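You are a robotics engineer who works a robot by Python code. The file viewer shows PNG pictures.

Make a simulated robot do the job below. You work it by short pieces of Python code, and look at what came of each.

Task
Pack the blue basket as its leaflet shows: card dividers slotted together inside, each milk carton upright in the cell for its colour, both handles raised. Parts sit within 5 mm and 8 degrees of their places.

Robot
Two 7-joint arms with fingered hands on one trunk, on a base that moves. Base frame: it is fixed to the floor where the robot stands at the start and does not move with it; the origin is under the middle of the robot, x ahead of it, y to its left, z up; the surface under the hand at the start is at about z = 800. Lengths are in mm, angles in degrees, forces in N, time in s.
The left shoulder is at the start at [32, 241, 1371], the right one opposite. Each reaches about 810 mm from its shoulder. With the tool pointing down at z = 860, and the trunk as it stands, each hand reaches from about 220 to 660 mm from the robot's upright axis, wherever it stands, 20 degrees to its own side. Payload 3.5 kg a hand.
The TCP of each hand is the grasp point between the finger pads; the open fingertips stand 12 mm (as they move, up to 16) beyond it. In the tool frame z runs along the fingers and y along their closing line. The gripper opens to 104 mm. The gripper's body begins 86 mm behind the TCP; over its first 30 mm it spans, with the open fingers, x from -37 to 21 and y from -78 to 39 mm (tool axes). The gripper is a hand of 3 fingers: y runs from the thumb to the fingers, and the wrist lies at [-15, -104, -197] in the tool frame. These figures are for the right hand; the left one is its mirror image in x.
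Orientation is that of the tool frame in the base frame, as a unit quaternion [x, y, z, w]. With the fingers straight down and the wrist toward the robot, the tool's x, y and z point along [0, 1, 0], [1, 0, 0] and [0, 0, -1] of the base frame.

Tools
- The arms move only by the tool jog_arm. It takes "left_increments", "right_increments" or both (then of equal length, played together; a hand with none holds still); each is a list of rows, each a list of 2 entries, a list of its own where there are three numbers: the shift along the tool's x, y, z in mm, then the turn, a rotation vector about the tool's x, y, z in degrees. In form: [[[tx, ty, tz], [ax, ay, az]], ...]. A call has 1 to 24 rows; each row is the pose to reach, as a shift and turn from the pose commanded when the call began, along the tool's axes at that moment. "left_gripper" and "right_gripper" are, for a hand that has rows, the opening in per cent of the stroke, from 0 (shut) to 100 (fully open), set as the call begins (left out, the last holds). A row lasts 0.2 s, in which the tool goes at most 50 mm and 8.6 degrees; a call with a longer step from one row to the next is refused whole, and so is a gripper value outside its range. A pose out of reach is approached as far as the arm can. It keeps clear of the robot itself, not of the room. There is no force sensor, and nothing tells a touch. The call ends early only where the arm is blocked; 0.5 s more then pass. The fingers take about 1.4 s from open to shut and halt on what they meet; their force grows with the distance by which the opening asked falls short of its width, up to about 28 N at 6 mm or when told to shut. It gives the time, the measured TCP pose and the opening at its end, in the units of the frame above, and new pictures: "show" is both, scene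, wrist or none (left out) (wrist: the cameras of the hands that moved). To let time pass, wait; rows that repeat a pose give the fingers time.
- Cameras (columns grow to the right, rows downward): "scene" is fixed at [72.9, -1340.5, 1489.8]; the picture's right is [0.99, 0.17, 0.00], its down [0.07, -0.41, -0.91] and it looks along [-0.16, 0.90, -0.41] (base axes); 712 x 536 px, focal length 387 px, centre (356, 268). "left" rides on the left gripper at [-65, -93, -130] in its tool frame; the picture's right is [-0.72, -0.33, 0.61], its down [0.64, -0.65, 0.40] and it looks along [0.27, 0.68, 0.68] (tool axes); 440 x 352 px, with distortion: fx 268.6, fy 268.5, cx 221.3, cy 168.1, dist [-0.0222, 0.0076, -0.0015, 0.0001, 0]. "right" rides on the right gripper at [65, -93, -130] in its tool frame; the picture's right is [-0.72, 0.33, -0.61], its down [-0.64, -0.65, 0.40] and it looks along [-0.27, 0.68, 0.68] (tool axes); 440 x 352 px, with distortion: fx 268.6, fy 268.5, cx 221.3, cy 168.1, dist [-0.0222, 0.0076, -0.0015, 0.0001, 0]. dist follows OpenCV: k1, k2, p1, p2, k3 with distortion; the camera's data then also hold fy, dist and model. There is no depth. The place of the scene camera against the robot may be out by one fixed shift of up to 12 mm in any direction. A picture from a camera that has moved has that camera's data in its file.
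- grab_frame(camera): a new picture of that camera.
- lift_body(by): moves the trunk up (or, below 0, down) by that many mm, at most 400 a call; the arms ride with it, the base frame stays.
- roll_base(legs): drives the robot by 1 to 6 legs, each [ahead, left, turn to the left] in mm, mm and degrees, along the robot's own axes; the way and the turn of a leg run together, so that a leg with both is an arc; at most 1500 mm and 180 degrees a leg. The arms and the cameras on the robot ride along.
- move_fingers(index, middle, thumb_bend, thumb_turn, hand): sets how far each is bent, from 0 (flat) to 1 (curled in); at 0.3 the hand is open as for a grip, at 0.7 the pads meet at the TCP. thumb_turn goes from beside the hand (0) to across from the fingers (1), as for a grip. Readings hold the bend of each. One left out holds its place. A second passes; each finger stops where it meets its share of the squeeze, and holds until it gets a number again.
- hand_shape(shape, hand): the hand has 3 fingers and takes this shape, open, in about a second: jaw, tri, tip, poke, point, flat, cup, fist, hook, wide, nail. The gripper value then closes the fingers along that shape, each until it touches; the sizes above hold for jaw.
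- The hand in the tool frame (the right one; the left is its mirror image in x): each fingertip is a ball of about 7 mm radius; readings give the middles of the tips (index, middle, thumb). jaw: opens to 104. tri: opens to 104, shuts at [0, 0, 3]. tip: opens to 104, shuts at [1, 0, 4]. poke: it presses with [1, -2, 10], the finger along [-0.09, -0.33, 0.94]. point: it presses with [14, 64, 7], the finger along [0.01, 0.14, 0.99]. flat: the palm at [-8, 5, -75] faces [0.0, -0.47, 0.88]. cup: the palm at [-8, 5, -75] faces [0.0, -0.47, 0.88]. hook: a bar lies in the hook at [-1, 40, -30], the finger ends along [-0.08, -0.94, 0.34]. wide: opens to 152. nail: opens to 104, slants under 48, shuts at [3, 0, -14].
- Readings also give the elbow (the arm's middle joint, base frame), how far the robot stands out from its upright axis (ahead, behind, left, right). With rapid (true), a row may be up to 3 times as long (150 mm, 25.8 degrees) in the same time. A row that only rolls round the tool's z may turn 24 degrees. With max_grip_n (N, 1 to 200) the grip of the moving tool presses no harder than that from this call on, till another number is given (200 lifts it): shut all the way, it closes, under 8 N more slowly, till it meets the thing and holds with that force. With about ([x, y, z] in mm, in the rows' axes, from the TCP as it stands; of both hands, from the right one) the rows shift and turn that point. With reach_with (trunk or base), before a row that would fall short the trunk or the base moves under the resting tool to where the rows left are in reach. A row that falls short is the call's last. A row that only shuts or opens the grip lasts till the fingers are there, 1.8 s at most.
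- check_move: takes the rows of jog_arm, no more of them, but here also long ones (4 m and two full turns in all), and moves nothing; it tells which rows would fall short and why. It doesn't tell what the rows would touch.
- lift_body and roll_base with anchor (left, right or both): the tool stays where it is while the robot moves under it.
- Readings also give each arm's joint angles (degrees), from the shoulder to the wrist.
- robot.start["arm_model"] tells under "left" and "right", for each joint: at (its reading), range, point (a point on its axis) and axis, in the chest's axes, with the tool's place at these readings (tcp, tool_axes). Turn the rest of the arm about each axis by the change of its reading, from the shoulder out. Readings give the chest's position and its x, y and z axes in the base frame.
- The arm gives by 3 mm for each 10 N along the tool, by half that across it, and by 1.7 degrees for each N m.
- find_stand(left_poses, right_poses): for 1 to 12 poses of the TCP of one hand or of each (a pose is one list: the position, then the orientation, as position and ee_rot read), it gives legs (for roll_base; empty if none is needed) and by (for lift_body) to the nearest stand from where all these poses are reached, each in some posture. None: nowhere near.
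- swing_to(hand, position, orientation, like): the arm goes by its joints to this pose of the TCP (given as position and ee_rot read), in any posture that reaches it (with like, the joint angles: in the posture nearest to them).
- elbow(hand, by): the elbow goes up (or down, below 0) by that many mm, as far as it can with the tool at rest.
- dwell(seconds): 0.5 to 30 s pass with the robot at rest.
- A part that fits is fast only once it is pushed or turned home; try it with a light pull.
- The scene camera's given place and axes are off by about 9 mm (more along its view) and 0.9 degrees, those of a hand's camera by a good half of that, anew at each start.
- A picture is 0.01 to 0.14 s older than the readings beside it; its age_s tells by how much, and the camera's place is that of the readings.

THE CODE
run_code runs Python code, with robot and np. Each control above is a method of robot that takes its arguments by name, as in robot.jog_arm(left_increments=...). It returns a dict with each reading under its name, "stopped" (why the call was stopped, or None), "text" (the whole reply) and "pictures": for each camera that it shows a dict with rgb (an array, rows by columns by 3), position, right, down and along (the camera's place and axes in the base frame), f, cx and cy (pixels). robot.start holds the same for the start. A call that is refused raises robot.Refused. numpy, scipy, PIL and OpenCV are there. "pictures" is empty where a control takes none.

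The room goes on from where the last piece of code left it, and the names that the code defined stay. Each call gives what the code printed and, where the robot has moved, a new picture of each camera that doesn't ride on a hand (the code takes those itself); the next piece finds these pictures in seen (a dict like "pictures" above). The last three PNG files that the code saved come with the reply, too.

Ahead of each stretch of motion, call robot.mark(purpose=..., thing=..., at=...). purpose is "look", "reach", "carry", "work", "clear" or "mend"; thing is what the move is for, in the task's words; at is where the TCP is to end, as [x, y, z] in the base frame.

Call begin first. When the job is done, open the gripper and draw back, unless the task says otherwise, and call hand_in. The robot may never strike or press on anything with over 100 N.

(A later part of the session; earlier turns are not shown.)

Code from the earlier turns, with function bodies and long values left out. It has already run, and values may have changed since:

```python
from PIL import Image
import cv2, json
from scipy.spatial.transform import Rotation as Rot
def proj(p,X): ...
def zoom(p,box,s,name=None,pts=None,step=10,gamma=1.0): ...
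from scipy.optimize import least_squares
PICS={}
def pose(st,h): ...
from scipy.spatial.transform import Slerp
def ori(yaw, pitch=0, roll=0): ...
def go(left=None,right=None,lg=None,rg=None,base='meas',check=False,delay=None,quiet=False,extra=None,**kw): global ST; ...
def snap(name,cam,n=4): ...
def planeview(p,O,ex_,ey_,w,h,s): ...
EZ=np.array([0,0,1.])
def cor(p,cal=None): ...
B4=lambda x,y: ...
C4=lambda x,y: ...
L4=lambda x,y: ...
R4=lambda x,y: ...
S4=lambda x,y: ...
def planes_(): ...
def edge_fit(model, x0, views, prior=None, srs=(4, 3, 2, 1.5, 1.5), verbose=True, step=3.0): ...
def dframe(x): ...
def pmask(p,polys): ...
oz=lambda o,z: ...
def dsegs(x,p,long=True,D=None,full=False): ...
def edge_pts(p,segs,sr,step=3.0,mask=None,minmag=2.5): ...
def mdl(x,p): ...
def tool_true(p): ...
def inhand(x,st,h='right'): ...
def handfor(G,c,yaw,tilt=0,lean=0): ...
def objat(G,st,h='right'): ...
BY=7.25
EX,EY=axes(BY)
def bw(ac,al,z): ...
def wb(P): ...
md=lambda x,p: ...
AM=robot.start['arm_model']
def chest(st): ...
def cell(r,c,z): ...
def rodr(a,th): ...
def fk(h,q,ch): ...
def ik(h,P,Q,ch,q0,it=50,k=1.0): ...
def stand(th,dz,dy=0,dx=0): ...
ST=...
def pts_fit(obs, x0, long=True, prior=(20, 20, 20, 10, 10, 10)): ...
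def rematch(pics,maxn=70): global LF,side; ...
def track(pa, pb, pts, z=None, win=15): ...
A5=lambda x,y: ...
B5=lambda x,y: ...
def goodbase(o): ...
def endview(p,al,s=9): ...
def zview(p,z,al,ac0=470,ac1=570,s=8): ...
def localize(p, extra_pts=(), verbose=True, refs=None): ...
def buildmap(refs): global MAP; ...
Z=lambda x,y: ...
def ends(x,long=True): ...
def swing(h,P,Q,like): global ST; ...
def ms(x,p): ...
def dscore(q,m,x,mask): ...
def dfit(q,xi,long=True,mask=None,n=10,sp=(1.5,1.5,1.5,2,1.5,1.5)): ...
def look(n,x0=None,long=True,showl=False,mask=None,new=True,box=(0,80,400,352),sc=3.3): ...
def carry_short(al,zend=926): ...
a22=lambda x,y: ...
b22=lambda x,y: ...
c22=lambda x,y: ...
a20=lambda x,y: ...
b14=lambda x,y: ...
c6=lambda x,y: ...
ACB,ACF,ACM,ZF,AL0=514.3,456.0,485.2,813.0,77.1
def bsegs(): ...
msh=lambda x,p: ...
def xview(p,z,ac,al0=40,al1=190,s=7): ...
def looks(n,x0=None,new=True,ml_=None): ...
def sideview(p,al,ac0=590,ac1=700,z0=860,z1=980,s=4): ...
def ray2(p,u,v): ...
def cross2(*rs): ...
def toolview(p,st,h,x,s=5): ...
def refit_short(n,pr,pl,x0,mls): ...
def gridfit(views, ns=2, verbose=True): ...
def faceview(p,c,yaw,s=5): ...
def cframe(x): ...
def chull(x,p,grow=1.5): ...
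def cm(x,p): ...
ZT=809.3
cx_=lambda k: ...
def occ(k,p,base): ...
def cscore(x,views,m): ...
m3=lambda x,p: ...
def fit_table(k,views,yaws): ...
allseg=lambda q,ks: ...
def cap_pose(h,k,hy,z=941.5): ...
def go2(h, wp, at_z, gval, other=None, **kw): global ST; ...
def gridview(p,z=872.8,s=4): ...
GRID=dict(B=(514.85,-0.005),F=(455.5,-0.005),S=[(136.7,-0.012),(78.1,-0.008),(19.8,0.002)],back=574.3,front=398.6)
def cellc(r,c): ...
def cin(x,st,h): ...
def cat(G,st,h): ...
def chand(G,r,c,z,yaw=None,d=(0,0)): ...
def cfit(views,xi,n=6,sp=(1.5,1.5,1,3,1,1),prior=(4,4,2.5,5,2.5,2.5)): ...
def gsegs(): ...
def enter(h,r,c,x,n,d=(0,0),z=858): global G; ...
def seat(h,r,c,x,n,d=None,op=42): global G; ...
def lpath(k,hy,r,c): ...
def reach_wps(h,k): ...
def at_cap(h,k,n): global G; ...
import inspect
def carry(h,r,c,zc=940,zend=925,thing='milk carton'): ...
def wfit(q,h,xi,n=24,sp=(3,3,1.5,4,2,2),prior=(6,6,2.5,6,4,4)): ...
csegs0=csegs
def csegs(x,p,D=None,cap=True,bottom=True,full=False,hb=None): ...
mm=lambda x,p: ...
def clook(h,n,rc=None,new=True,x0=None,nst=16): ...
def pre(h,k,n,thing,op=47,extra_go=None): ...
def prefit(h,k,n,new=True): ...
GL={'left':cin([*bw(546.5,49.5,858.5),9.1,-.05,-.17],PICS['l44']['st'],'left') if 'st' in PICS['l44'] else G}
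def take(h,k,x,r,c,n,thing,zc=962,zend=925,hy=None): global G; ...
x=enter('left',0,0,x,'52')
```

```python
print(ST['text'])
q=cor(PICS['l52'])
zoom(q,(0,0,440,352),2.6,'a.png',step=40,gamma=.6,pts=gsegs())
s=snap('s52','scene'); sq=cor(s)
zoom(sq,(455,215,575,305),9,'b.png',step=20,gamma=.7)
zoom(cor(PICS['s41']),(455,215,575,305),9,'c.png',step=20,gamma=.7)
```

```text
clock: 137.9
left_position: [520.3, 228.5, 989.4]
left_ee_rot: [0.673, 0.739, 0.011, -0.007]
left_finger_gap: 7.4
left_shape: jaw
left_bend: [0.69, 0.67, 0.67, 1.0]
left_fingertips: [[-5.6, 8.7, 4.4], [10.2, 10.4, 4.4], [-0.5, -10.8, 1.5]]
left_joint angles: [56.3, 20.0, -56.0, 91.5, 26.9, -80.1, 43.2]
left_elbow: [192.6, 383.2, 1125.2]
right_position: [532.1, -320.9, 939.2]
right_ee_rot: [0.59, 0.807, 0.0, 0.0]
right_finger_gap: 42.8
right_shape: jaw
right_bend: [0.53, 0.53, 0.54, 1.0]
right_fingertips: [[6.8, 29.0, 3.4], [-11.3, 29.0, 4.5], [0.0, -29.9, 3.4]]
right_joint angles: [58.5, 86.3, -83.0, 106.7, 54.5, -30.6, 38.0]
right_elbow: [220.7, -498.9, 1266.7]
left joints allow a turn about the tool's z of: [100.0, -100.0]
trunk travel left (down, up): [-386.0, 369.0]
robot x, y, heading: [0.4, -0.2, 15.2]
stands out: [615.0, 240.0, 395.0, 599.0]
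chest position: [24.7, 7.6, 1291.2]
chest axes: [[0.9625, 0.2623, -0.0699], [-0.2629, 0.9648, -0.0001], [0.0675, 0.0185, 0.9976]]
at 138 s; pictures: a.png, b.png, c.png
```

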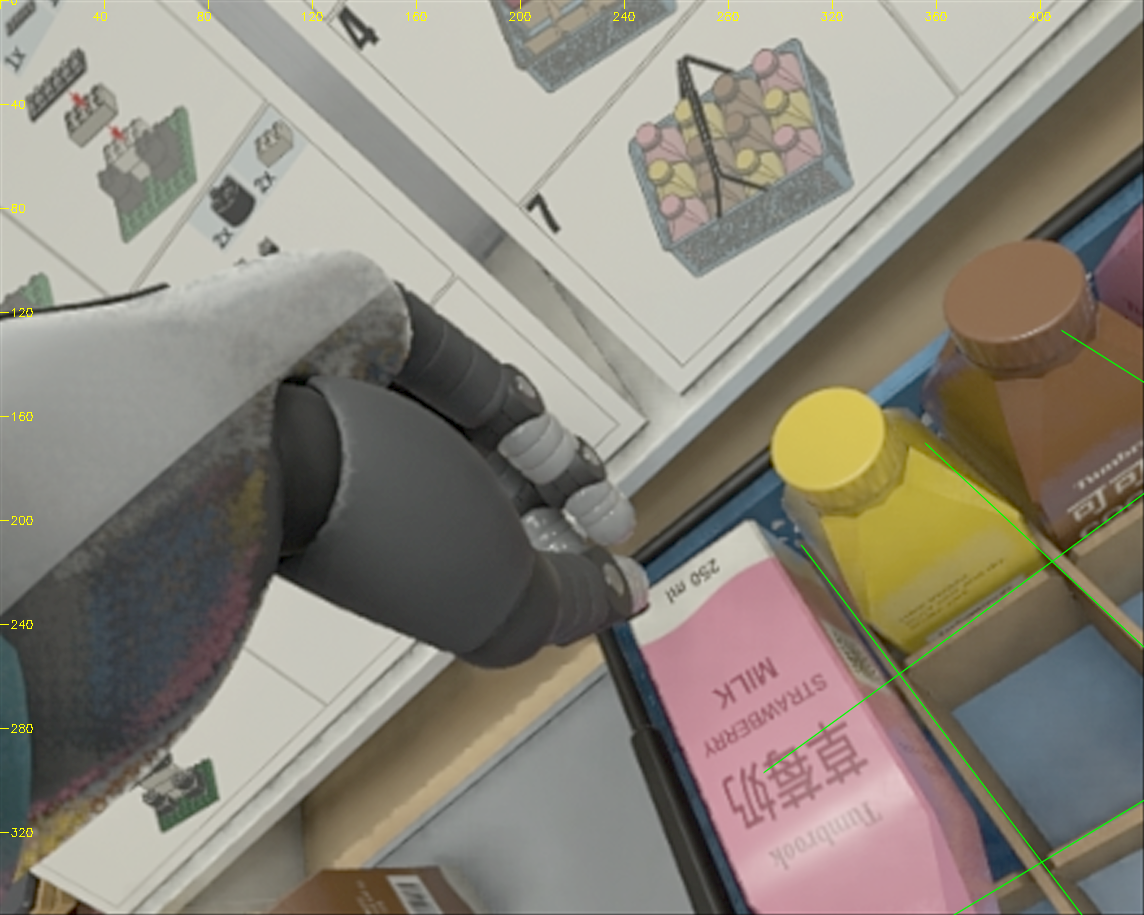

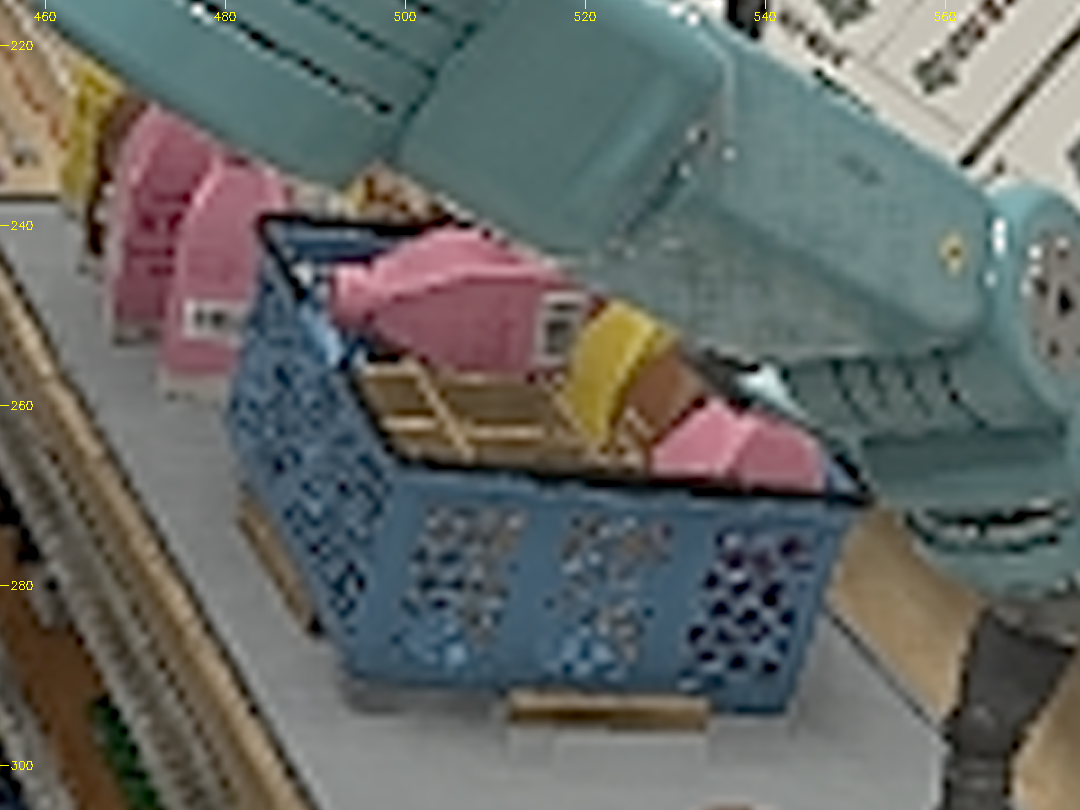

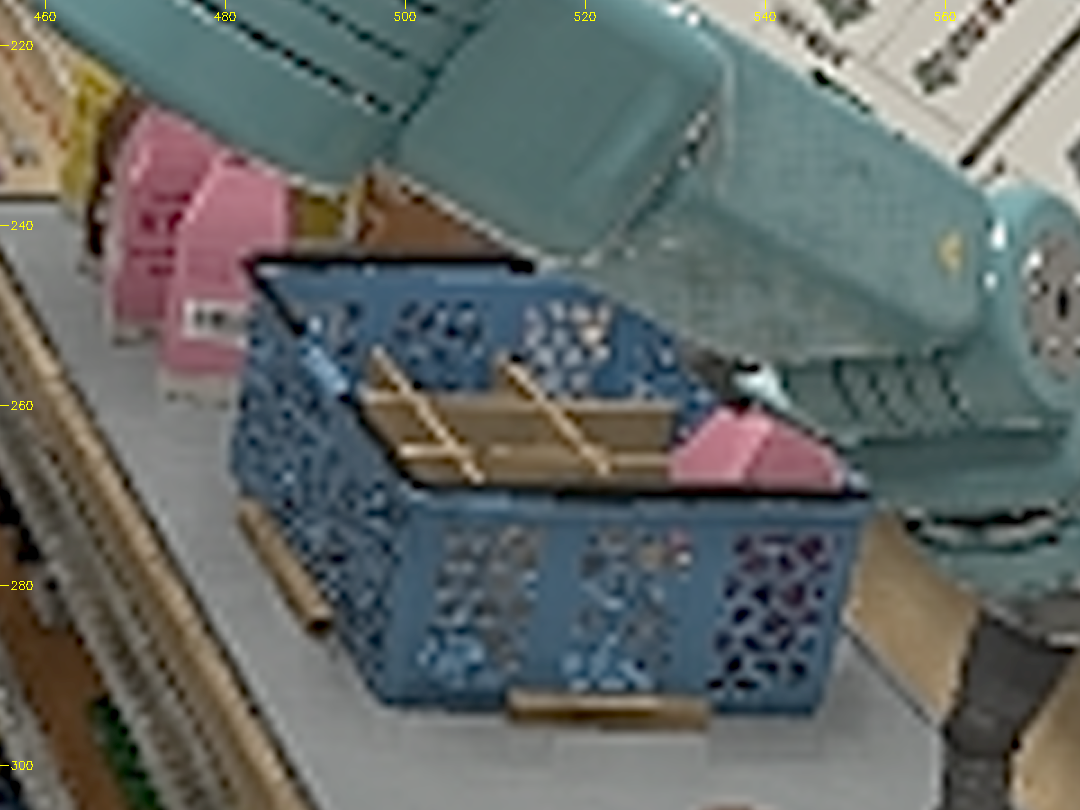

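```python
p=snap('r52','right'); qr=localize(p)
zoom(qr,(0,0,440,352),2.6,'a.png',step=40,gamma=.6,pts=gsegs())
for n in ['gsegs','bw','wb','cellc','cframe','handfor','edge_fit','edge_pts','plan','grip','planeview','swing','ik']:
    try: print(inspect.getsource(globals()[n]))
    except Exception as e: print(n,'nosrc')
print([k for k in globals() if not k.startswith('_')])
```

```text
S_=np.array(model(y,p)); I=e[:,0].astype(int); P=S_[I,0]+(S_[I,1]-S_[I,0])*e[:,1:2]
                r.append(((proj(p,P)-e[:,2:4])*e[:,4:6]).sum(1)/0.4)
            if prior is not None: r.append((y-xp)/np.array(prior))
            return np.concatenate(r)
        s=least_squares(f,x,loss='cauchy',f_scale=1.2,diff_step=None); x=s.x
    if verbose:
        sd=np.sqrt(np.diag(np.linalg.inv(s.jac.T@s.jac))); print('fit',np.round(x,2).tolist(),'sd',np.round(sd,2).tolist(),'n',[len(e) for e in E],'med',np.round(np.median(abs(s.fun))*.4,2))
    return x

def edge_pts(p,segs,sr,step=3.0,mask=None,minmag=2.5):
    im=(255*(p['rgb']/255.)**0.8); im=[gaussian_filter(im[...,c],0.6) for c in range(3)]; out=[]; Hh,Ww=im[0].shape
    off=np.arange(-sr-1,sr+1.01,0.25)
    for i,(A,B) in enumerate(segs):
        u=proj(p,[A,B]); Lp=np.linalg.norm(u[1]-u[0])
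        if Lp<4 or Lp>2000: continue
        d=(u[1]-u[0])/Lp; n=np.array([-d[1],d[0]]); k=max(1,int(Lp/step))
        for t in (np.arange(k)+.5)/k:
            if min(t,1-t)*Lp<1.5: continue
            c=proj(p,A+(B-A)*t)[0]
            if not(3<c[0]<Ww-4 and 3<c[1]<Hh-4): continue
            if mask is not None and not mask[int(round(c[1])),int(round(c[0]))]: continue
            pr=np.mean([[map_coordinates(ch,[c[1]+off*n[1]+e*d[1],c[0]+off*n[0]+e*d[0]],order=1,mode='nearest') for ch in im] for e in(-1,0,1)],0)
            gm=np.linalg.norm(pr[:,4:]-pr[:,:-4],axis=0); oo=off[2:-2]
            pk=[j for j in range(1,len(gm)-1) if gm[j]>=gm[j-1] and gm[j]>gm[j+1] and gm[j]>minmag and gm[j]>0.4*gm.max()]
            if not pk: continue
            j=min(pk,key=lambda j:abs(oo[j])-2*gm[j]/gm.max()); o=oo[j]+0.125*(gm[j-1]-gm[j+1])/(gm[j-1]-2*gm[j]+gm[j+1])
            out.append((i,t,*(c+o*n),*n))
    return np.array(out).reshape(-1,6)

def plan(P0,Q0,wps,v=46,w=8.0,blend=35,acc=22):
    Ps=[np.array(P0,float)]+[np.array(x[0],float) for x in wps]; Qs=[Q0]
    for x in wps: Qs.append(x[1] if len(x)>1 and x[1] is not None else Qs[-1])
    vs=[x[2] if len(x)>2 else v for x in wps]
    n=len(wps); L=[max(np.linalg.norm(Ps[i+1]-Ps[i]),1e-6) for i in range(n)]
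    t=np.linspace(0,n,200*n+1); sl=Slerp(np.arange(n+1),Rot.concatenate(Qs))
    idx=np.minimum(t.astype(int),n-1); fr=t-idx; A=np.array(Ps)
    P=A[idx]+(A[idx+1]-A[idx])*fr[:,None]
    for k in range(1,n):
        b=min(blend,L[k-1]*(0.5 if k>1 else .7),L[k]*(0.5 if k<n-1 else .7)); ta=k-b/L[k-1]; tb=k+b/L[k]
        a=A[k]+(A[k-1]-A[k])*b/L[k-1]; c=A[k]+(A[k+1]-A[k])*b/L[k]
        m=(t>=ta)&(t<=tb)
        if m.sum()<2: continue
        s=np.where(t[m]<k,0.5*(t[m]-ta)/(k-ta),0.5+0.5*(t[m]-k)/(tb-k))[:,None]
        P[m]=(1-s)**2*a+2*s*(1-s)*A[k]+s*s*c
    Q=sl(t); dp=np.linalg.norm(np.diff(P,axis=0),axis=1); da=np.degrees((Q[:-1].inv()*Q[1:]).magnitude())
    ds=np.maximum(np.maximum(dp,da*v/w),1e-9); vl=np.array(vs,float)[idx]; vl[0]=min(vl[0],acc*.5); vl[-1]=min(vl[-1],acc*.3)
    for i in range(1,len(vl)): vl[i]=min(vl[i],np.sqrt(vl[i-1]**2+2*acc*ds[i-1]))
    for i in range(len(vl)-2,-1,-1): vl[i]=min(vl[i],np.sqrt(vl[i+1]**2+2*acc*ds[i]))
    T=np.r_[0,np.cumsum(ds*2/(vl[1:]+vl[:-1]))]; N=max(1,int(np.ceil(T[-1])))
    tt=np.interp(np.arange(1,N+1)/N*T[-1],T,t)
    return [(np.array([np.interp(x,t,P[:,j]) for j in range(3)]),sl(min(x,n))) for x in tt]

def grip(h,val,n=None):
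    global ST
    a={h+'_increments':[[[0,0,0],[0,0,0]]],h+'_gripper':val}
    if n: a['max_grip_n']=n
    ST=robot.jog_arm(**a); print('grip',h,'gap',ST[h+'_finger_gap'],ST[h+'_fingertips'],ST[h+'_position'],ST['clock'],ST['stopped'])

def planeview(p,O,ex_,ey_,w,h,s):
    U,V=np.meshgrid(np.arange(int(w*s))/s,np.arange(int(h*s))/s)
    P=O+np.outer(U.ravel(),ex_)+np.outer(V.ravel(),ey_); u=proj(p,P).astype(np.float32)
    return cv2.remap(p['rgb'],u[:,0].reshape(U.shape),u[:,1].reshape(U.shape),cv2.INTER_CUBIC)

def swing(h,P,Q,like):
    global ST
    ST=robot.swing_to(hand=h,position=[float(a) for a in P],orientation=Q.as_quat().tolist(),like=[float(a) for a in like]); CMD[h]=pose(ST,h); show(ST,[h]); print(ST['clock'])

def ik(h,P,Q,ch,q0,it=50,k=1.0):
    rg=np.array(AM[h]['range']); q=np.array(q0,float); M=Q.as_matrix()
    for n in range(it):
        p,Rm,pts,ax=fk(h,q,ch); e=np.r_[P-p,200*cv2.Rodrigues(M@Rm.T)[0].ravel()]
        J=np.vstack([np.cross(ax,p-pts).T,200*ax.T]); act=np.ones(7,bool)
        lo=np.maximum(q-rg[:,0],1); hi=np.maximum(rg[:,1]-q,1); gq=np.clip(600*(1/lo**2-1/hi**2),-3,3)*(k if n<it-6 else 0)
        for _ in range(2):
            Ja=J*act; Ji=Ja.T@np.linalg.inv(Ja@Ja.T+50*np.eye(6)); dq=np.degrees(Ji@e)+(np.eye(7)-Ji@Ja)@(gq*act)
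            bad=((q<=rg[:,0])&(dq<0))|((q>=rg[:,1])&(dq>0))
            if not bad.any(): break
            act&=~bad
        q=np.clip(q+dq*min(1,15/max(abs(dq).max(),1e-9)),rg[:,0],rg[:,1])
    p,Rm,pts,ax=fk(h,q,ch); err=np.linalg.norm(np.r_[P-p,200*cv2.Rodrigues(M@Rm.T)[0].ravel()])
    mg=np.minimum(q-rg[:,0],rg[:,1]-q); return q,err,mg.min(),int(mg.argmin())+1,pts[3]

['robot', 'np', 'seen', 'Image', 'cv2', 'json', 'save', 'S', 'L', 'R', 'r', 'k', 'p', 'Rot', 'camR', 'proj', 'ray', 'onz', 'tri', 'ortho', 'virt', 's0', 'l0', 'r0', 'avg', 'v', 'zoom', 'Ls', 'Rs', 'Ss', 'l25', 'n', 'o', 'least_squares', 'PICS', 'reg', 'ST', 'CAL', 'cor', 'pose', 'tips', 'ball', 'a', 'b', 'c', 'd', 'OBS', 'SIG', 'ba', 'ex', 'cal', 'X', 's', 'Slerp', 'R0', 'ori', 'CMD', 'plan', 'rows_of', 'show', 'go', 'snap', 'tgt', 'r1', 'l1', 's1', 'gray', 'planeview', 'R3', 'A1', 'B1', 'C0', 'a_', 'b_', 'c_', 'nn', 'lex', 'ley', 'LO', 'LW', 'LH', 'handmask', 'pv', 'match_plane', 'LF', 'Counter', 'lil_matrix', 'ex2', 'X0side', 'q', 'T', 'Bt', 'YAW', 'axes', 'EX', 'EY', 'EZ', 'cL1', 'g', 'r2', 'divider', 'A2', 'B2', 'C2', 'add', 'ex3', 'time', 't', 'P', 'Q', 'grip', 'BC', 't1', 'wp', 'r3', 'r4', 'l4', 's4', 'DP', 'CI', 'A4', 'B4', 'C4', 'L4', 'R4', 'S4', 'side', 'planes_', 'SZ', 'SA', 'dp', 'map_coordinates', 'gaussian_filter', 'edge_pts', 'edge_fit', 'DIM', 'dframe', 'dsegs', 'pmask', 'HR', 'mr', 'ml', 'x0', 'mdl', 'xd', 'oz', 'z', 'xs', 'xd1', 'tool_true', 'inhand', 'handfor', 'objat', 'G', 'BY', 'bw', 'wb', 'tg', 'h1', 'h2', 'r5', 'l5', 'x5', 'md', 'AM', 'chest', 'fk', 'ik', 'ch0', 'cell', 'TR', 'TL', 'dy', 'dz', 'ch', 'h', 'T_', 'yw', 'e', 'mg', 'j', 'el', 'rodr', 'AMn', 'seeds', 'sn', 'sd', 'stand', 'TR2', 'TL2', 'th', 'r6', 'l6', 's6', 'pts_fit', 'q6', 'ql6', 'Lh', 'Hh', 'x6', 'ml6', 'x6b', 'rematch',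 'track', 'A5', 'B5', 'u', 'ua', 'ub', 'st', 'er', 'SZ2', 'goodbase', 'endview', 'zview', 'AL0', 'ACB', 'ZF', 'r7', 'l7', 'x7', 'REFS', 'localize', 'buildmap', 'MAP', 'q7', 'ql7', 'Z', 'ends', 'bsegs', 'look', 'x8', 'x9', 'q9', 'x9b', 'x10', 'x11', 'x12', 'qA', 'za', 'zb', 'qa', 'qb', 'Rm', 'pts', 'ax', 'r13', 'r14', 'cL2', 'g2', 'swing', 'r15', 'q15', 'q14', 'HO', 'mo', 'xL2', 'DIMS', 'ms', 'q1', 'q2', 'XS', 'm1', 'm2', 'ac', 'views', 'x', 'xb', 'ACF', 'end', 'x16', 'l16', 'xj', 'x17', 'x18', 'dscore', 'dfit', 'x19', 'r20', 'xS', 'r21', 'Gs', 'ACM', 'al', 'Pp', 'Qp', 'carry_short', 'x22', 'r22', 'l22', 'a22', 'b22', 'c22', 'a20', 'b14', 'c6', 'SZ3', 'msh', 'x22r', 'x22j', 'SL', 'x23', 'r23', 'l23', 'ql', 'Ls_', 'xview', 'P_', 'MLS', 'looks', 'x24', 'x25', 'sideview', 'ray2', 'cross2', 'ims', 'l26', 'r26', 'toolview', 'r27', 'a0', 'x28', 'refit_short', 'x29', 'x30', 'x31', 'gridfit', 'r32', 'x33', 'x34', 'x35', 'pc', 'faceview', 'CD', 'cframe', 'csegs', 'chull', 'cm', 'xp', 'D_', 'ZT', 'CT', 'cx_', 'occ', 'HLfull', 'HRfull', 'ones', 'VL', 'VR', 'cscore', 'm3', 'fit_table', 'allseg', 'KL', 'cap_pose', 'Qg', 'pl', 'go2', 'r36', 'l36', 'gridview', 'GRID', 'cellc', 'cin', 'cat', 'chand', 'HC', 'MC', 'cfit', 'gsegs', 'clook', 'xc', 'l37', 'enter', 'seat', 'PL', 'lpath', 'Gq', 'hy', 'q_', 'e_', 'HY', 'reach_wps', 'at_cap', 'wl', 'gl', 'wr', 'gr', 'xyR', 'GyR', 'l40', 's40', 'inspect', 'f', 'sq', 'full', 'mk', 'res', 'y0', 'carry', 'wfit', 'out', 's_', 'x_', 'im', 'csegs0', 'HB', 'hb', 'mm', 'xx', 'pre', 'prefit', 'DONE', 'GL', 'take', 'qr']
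at 138 s; pictures: a.png
```

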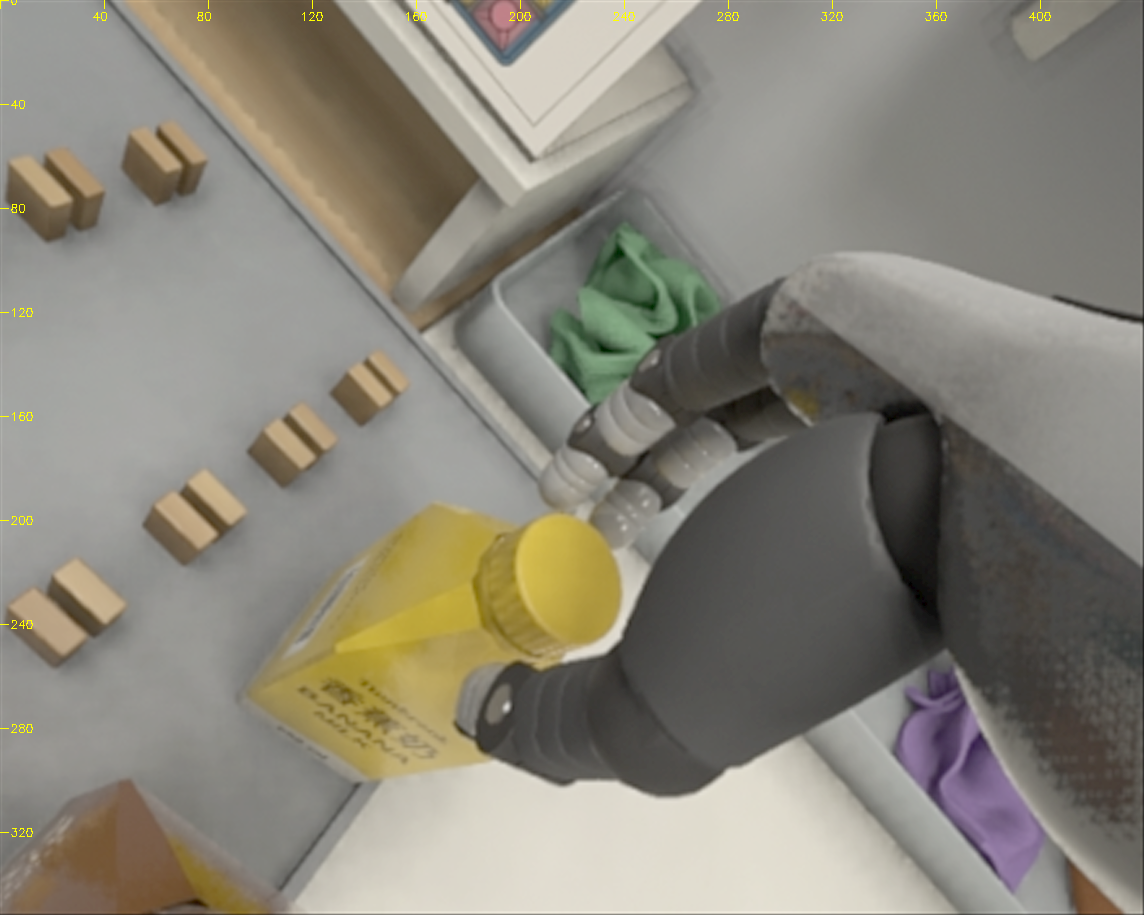

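```python
print(GRID)
q51=cor(PICS['l51']); q47=cor(PICS['l47'])
zoom(q51,(0,0,440,352),2.6,'a.png',step=40,gamma=.6,pts=gsegs())
zoom(cor(PICS['l52']),(220,130,440,352),5,'b.png',step=20,gamma=.6)
```

```text
{'B': (514.85, -0.005), 'F': (455.5, -0.005), 'S': [(136.7, -0.012), (78.1, -0.008), (19.8, 0.002)], 'back': 574.3, 'front': 398.6}
at 138 s; pictures: a.png, b.png
```

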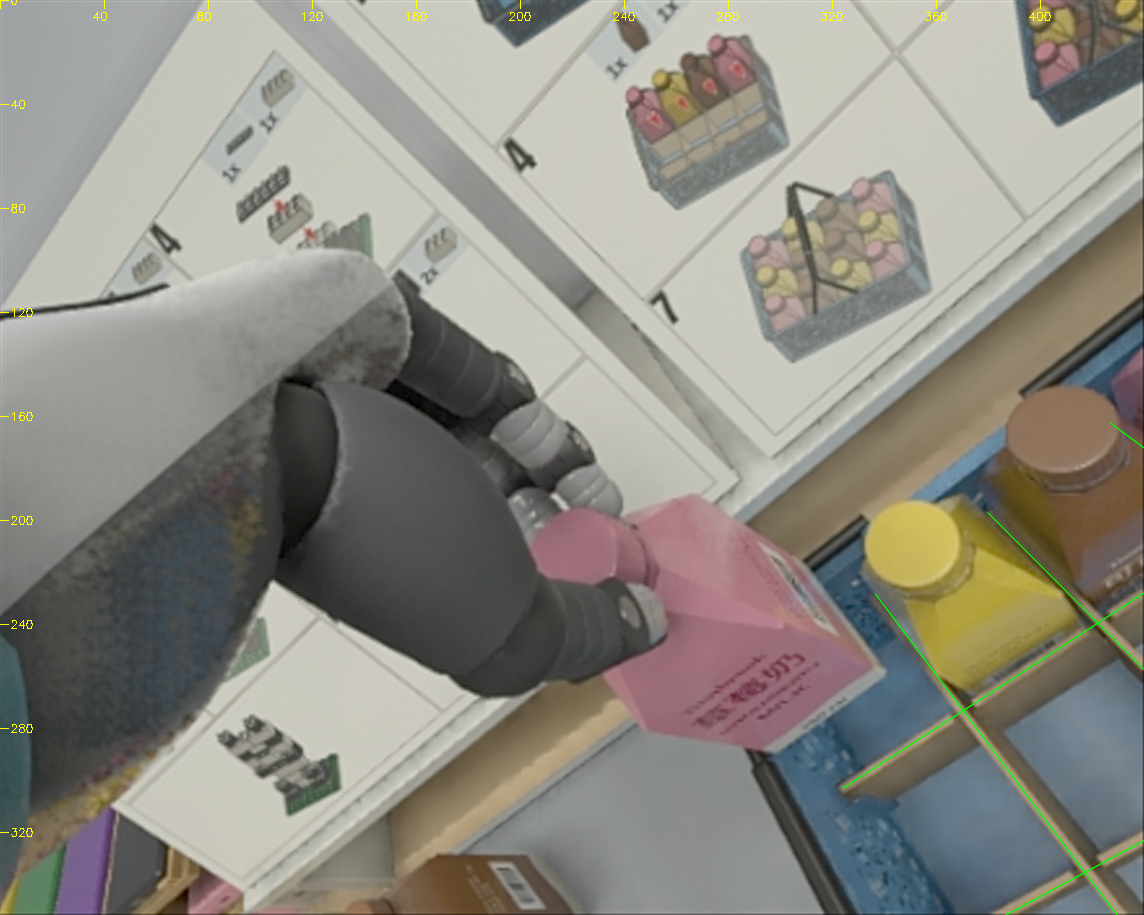

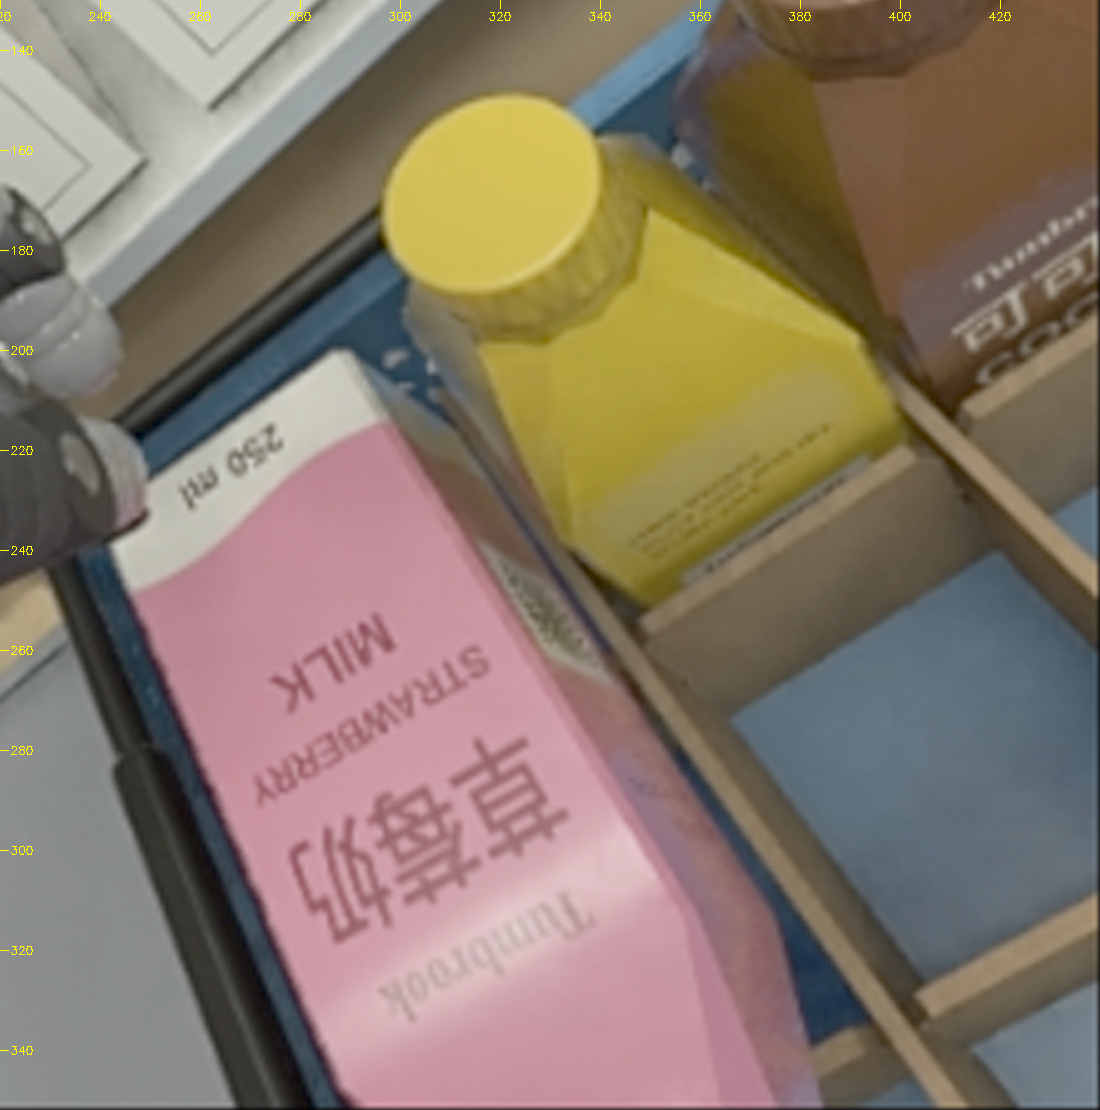

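```python
q52=cor(PICS['l52']); s52=cor(PICS['s52']); s41=cor(PICS['s41'])
BC0=bw(486,77.3,ZT)
def bT(t,P):   # t: d_across,d_along,dz, rot about across, along, z (deg)
    Rr=Rot.from_rotvec(np.radians(t[3]*EX+t[4]*EY+t[5]*EZ)); return BC0+Rr.apply(np.array(P)-BC0)+bw(*t[:3])
obsL=[(bw(514.55,136.35,872.8),(346.4,257.2)),(bw(514.85,77.9,872.8),(407,217)),(bw(455.2,137,872.8),(401.6,335)),(bw(545.5,107,949.4),(318.4,168.6)),(bw(546,49.5,949.4),(390.8,111.5))]
SP=[(bw(390,204,917),(482.5,244.2),(484,239.3)),(bw(390,-50,917),(500.7,269.5),(499,266.5)),(bw(581,-50,917),(551.3,269.8),(551.5,270.5)),(bw(396,-45,ZT),(497.5,293.3),(493.5,290)),(bw(576,-45,ZT),(545,294),(542,294))]
for X_,u0,u1 in SP: print(proj(s41,X_)[0],u0)
def f(t):
    r=[(proj(q52,bT(t,X_))[0]-u)/(1.0 if i<3 else 2.5) for i,(X_,u) in enumerate(obsL)]
    r+=[((proj(s52,bT(t,X_))[0]-proj(s41,X_)[0])-(np.array(u1)-u0))/0.6 for X_,u0,u1 in SP]
    return np.concatenate(r)
sB=least_squares(f,np.zeros(6)); print(sB.x,sB.fun.round(1)); TB=sB.x
for ac in (396,576):
  for al in (-45,199): print(ac,al,wb(bT(TB,bw(ac,al,ZT))),wb(bT(TB,bw(ac,al,908.5))))
# lying carton
def lframe(x): # x: bottom centre(3), rotvec(3) deg relative to nominal lying (axis toward -EX)
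    Q0=Rot.from_matrix(np.array([EZ,EY,-EX]).T); return np.array(x[:3]),Rot.from_rotvec(np.radians(x[3]*EX+x[4]*EY+x[5]*EZ))*Q0
cf0=cframe
def lsegs(x,p,**k):
    global cframe
    cframe=lframe
    try: return csegs0(x,p,**k)
    finally: cframe=cf0
def LW_(x,v): c,Qx=lframe(x); return c+Qx.apply(v)
w=25.9
ob=[([w,-w,0],(220+345/5,130+350/5)),([w,-w,88],(220+688/5,130+915/5)),([w,w,88],(220+337/5,130+1090/5)),([w,w,18],(220+135/5,130+595/5))]
def f2(x):
    r=[(proj(q52,LW_(x,v))[0]-u)/1.5 for v,u in ob]
    r+=[(proj(s52,LW_(x,[0,0,133]))[0]-(493,248))/1.5,(proj(s52,LW_(x,[w,-w,88]))[0]-(507,245))/2, x[3:4]/5]
    return np.concatenate(r)
s2=least_squares(f2,np.r_[bw(570,165,900),0,0,0]); xl=s2.x; print(wb(xl[:3]),xl[3:],s2.fun.round(1))
zoom(q52,(220,130,440,352),5,'a.png',step=20,gamma=.6,pts=[bT(TB,g_) for g_ in gsegs()]+[np.array(s_) for s_ in lsegs(xl,q52,full=True)])
zoom(s52,(470,225,560,300),12,'b.png',step=20,gamma=.7,pts=[np.array(s_) for s_ in lsegs(xl,s52,full=True)])
```

```text
[482.2 243.2] (482.5, 244.2)
[500.9 268.3] (500.7, 269.5)
[554.4 269.2] (551.3, 269.8)
[497.4 293.9] (497.5, 293.3)
[546.1 294.9] (545, 294)
[-8.2  1.5 10.4  2.4  3.6 -1.6] [-0.8  1.   2.4 -1.6 -1.4  0.4 -0.4  0.5 -0.3  0.1 -0.2  0.3  1.4  0.4 -1.9  0.3  1.7  0.2 -0.3  0.2]
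396 -45 [384.4 -41.  820.4] [390.6 -45.2 919.4]
396 199 [391.6 202.7 830.4] [397.8 198.5 929.3]
576 -45 [564.  -45.8 809. ] [570.2 -50.  908. ]
576 199 [571.2 197.9 819. ] [577.3 193.7 917.9]
[560.3 159.2 911.2] [ 2.3 -2.3 -5.5] [ 0.2 -1.   0.2  0.1 -0.6 -0.4  0.2  1.5  0.1  0.4 -0.2  0.2  0.5]
at 138 s; pictures: a.png, b.png
```

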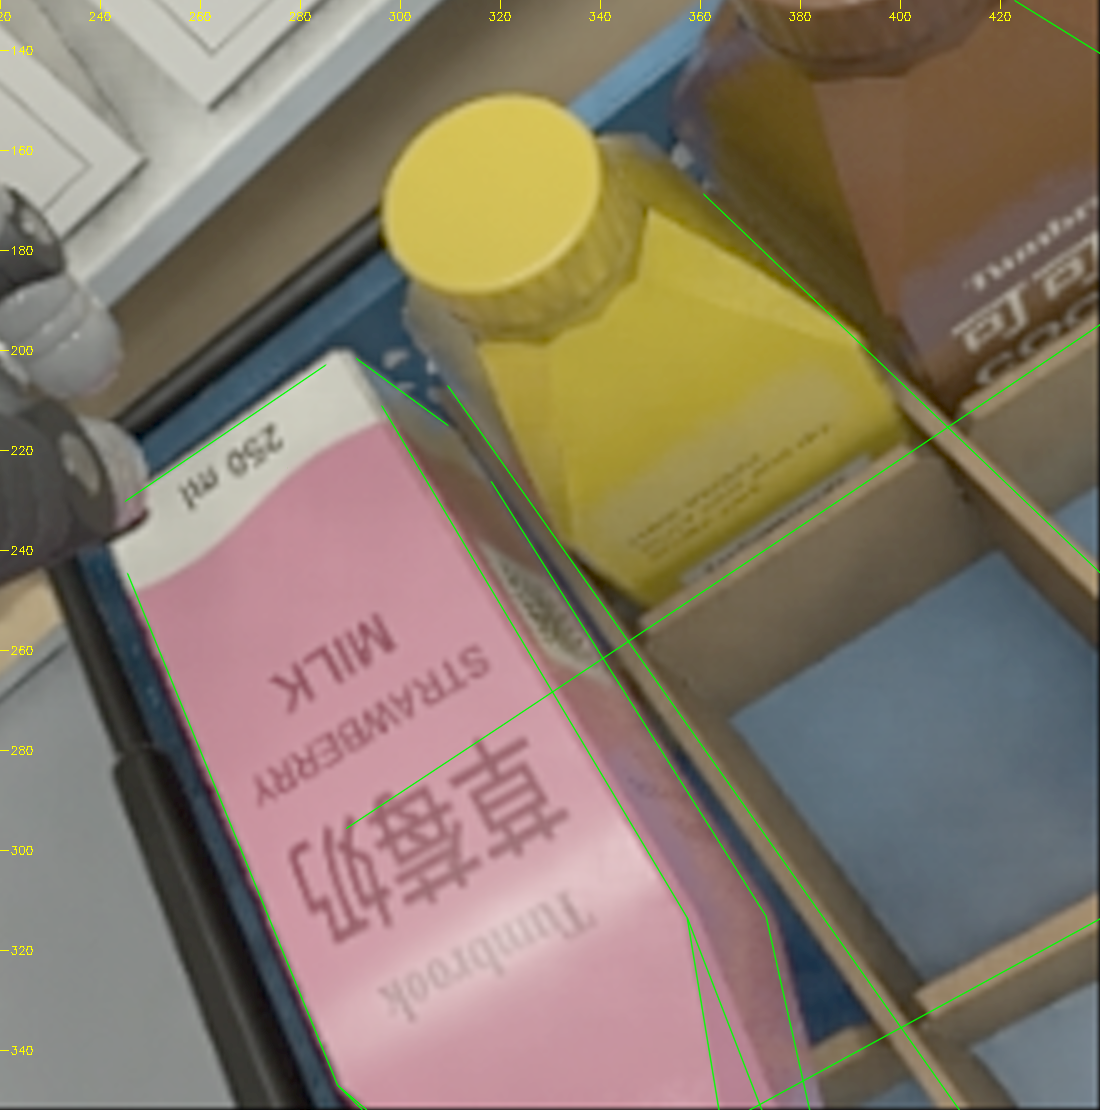

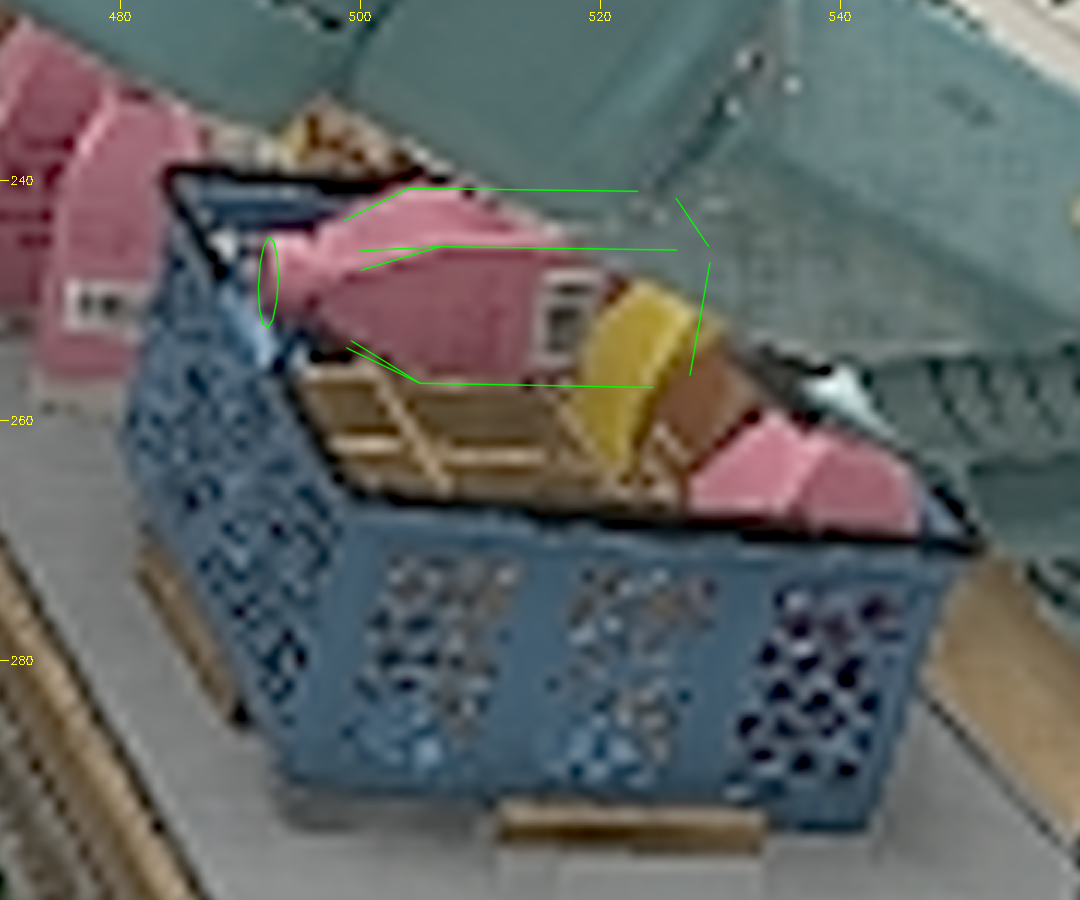

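```python
def topv(p,z,box=(360,620,-90,250),s=2.0):
    a0,a1,l0,l1=box
    im=planeview(p,bw(a1,l1,z),-EY,-EX,l1-l0,a1-a0,s); im=(255*(im/255.)**.6).astype(np.uint8)
    st=20
    for al in range(int(np.ceil(l0/st)*st),l1,st): c=int((l1-al)*s); cv2.line(im,(c,0),(c,6),(255,255,0),1); cv2.putText(im,str(al),(c-12,18),0,0.33,(255,255,0),1)
    for ac in range(int(np.ceil(a0/st)*st),a1,st): r_=int((a1-ac)*s); cv2.line(im,(0,r_),(6,r_),(255,255,0),1); cv2.putText(im,str(ac),(8,r_+4),0,0.33,(255,255,0),1)
    return im
for n in PICS:
    p=PICS[n]
    if n[0]!='s': print(n,wb(cor(p)['position']).round(),end='; ')
names=['l0','r0','l1','l4','l41','l42']
ims=[topv(cor(PICS[n]),ZT+10,s=1.7) for n in names]
Image.fromarray(np.vstack([np.hstack(ims[i:i+2]) for i in (0,2,4)])).save('a.png')
```

```text
l0 [ 275.  207. 1218.]; r0 [ 387.   -5. 1278.]; r1 [ 444. -156. 1112.]; l1 [ 275.  206. 1218.]; r2 [ 443. -168.  983.]; r3 [ 444. -168.  983.]; r4 [ 423.  162. 1104.]; l4 [ 275.  206. 1218.]; r5 [ 426.  168. 1091.]; l5 [ 275.  206. 1218.]; r6 [ 426.  169. 1107.]; l6 [ 275.  208. 1218.]; r7 [ 427.  160. 1046.]; l7 [ 275.  208. 1218.]; r8 [ 421.  156. 1041.]; l8 [ 275.  208. 1218.]; r9 [ 424.  156. 1023.]; l9 [ 275.  208. 1218.]; r10 [ 422.  163. 1041.]; r11 [ 428.  163. 1040.]; r12 [426. 162. 986.]; r13 [426. 162. 985.]; r14 [ 401.   31. 1135.]; r15 [ 352. -167. 1091.]; r16 [ 383.  176. 1099.]; l16 [ 275.  208. 1218.]; r17 [ 372.  176. 1037.]; r18 [ 366.  171. 1033.]; r19 [365. 173. 980.]; r20 [365. 173. 980.]; r21 [ 397. -192.  985.]; r22 [ 422.   49. 1102.]; l22 [ 275.  208. 1218.]; r23 [ 416.   53. 1056.]; l23 [ 275.  208. 1218.]; r24 [ 422.   33. 1041.]; l24 [ 275.  208. 1218.]; r25 [418.  32. 972.]; l25 [ 274.  208. 1218.]; l26 [ 275.  208. 1218.]; r26 [419.  33. 970.]; r27 [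 469. -192.  968.]; r28 [ 427.  -38. 1073.]; l28 [ 275.  208. 1218.]; r29 [ 413.  -18. 1038.]; l29 [ 275.  208. 1218.]; r30 [414. -19. 974.]; l30 [ 275.  208. 1218.]; r31 [419. -20. 978.]; l31 [ 274.  207. 1217.]; r32 [ 309. -194.  982.]; r33 [ 422.  -60. 1096.]; l33 [ 274.  207. 1218.]; r34 [ 433.  -79. 1046.]; l34 [ 274.  207. 1218.]; r35 [437. -77. 982.]; l35 [ 274.  208. 1218.]; r36 [ 496.  -61. 1068.]; l36 [ 275.  208. 1217.]; r37 [ 459.   55. 1183.]; l37 [ 275.  208. 1217.]; r38 [ 457.   52. 1117.]; r39 [ 458.   55. 1069.]; r40 [ 389. -341. 1065.]; l40 [ 434.  276. 1079.]; l41 [ 434.  276. 1079.]; l42 [ 377.  267. 1077.]; l43 [ 443.  -15. 1193.]; l44 [ 441.  -18. 1121.]; l45 [ 440.  -16. 1075.]; l46 [ 409.  417. 1104.]; l47 [ 443.   35. 1188.]; l48 [ 441.   38. 1121.]; l49 [ 442.   37. 1079.]; l50 [ 469.  250. 1103.]; l51 [ 442.   96. 1191.]; l52 [ 442.   97. 1123.]; r52 [ 390. -341. 1066.];
at 138 s; pictures: a.png
```

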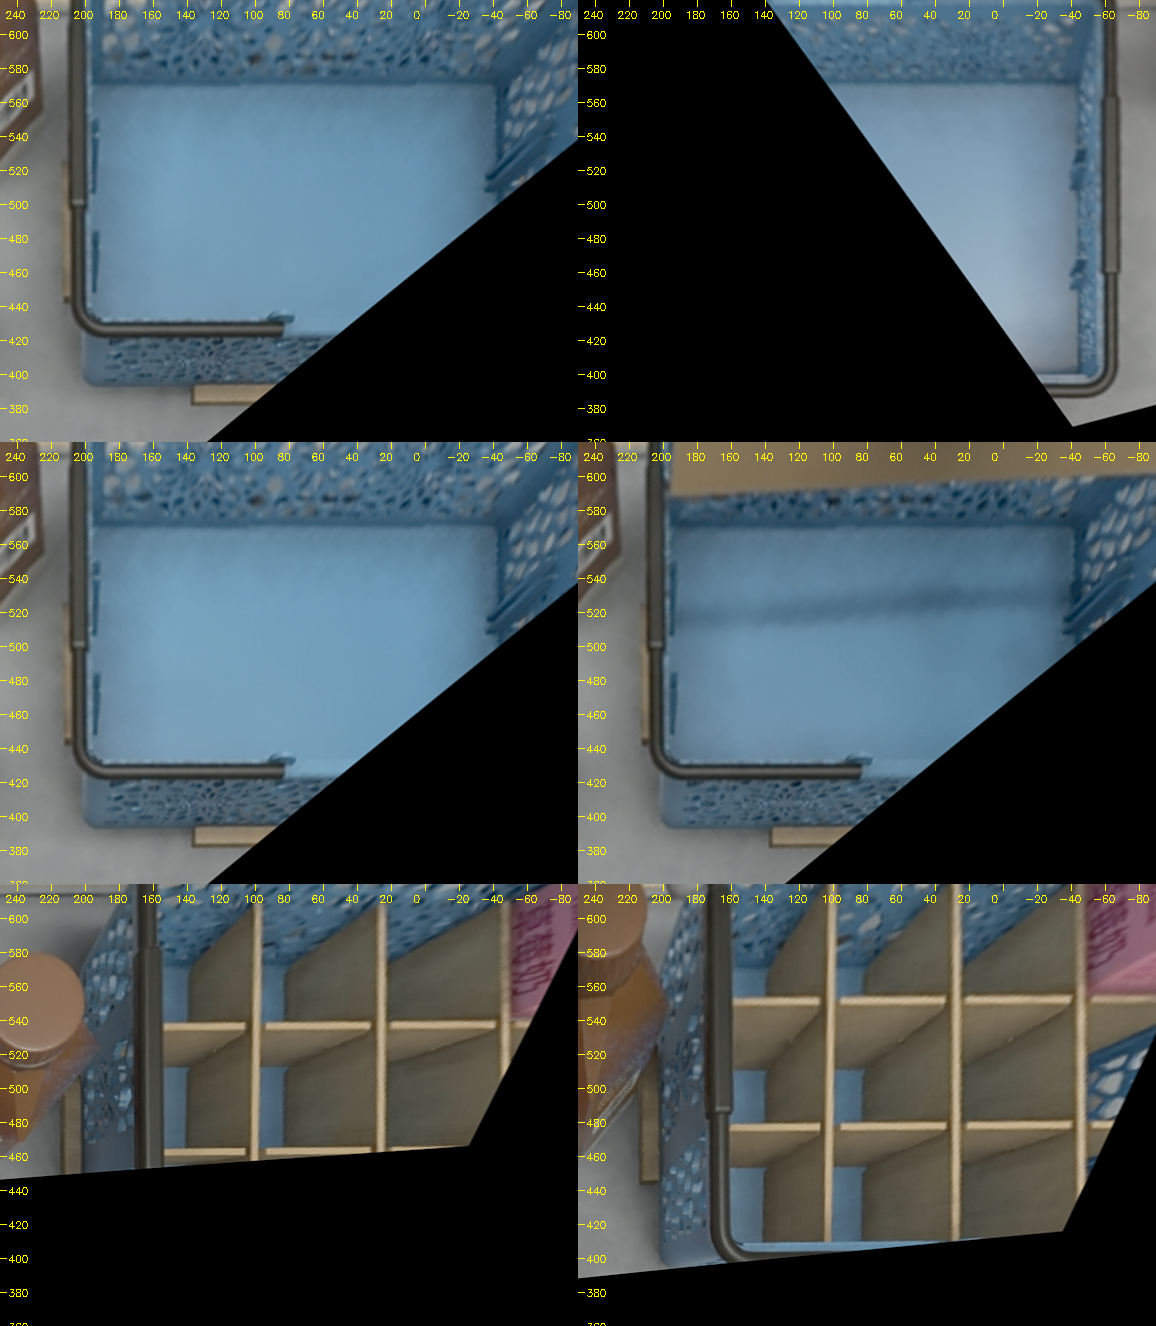

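```python
print(AM['left']['range'])
ch=chest(ST); qL=np.array(ST['left_joint angles'])
def bTinv(t,P):
    Rr=Rot.from_rotvec(np.radians(t[3]*EX+t[4]*EY+t[5]*EZ)); return BC0+Rr.inv().apply(np.array(P)-BC0-bw(*t[:3]))
for v in ([0,0,0],[0,0,72],[0,0,130]): print(v,wb(bTinv(TB,LW_(xl,v))))
def chain(h,poses,q0,n=6):
    q_=np.array(q0,float); prev=None
    for nm,P,Q in poses:
        worst=(0,99,0)
        steps=[(P,Q)] if prev is None else [(prev[0]+(P-prev[0])*t,Slerp([0,1],Rot.concatenate([prev[1],Q]))(t)) for t in np.arange(1,n+1)/n]
        for P_,Q_ in steps:
            q_,e,mg,j,el=ik(h,P_,Q_,ch,q_,it=25)
            worst=(max(worst[0],e),)+(min(worst[1:],(mg,j)))
        print(nm,q_.round(),'err',round(worst[0],1),'margin',round(worst[1],1),'j',worst[2],'elbow',el.round()); prev=(P,Q)
    return q_
P,Q=pose(ST,'left')
for rho in (30,40):
    print('rho',rho)
    chain('left',[('now',P,Q),('rim',bw(390,66,915),ori(BY)),('up',bw(420,120,980),ori(BY-45,0,rho/2)),('cap',bw(435,155,905),ori(BY-90,0,rho)),('body',bw(493,155,908),ori(BY-83,0,rho)),('lift',bw(493,160,1030),ori(BY-83,0,rho)),('set hi',np.array([505,335,1000.]),ori(10,0,-(90-rho))),('set',np.array([505,335,881.]),ori(10,0,-(90-rho)))],qL)
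```

```text
[[-66.0, 170.0], [-23.0, 147.0], [-147.0, 147.0], [2.0, 144.0], [-164.0, 164.0], [-115.0, 115.0], [-172.0, 172.0]]
[0, 0, 0] [560.4 163.7 902.2]
[0, 0, 72] [489.  168.5 894.7]
[0, 0, 130] [431.4 172.4 888.6]
rho 30
now [ 57.  21. -58.  92.  28. -80.  44.] err 0.0 margin 35.3 j 6 elbow [ 192.  389. 1128.]
rim [ 45.  19. -77. 114.  10. -92.  72.] err 0.0 margin 23.5 j 6 elbow [ 154.  367. 1074.]
up [ 64.  36. -81. 120.  35. -69.  29.] err 0.0 margin 23.5 j 4 elbow [ 162.  453. 1165.]
cap [ 68.  45. -97. 106.  61. -25. -40.] err 0.0 margin 24.4 j 4 elbow [ 130.  487. 1185.]
body [ 63.  39. -87.  95.  62. -31. -41.] err 0.0 margin 39.8 j 4 elbow [ 149.  462. 1162.]
lift [ 71.  43. -76. 107.  70. -46. -38.] err 0.0 margin 37.2 j 4 elbow [ 148.  483. 1204.]
set hi [ 48.  44. -51.  71. 121. -39.  -0.] err 0.0 margin 43.4 j 5 elbow [  96.  479. 1135.]
set [ 41.  25. -33.  40. 116. -51. -26.] err 0.0 margin 38.5 j 4 elbow [ 131.  406. 1082.]
rho 40
now [ 57.  21. -58.  92.  28. -80.  44.] err 0.0 margin 35.3 j 6 elbow [ 192.  389. 1128.]
rim [ 45.  19. -77. 114.  10. -92.  72.] err 0.0 margin 23.5 j 6 elbow [ 154.  367. 1074.]
up [ 65.  34. -83. 122.  29. -72.  30.] err 0.0 margin 22.0 j 4 elbow [ 167.  447. 1163.]
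cap [ 65.  47. -99. 110.  31. -20. -20.] err 0.0 margin 22.1 j 4 elbow [ 115.  491. 1176.]
body [ 62.  41. -90. 100.  37. -25. -23.] err 0.0 margin 35.7 j 4 elbow [ 137.  469. 1158.]
lift [ 72.  46. -83. 113.  53. -39. -29.] err 0.0 margin 30.8 j 4 elbow [ 135.  493. 1209.]
set hi [ 55.  48. -61.  78. 109. -34.  11.] err 0.0 margin 36.3 j 4 elbow [  99.  493. 1162.]
set [ 42.  32. -45.  54. 111. -39. -15.] err 0.0 margin 52.4 j 4 elbow [ 115.  432. 1092.]
at 138 s; pictures: none, as the robot has not moved
```

```python
Rp=bT(TB,bw(395,68,908.5)); print(wb(Rp))
robot.mark(purpose='mend',thing='blue basket',at=(Rp-8*EZ).tolist())
P,Q=pose(ST,'left')
go(left=[(np.r_[Rp[:2],992]+20*EX+12*EY,ori(BY)),(np.r_[Rp[:2],962],ori(BY),22)],lg=38,v=40,acc=16)
p=snap('l53','left'); q53=localize(p)
zoom(q53,(0,0,440,352),2.6,'a.png',step=40,gamma=.6,pts=[bT(TB,g_) for g_ in gsegs()]+[np.array(s_) for s_ in lsegs(xl,q53,full=True)])
zoom(q53,(200,100,440,352),4.4,'b.png',step=20,gamma=.6)
```

```text
[392.9  67.7 924. ]
7 rows, clock 139.9
left [380.5 116.4 961.7] ypr [ 7.  -0.  -0.3] gap 39.8 j [ 44.  17. -67. 119.  11. -99.  64.] elb [ 155.  353. 1067.] dcmd [-0.7  2.2 -0.9]
loc l53 45 [-0.29, 1.03, -1.53, 0.02, 0.07, 0.1] med 0.08
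at 140 s; pictures: scene, a.png, b.png
```

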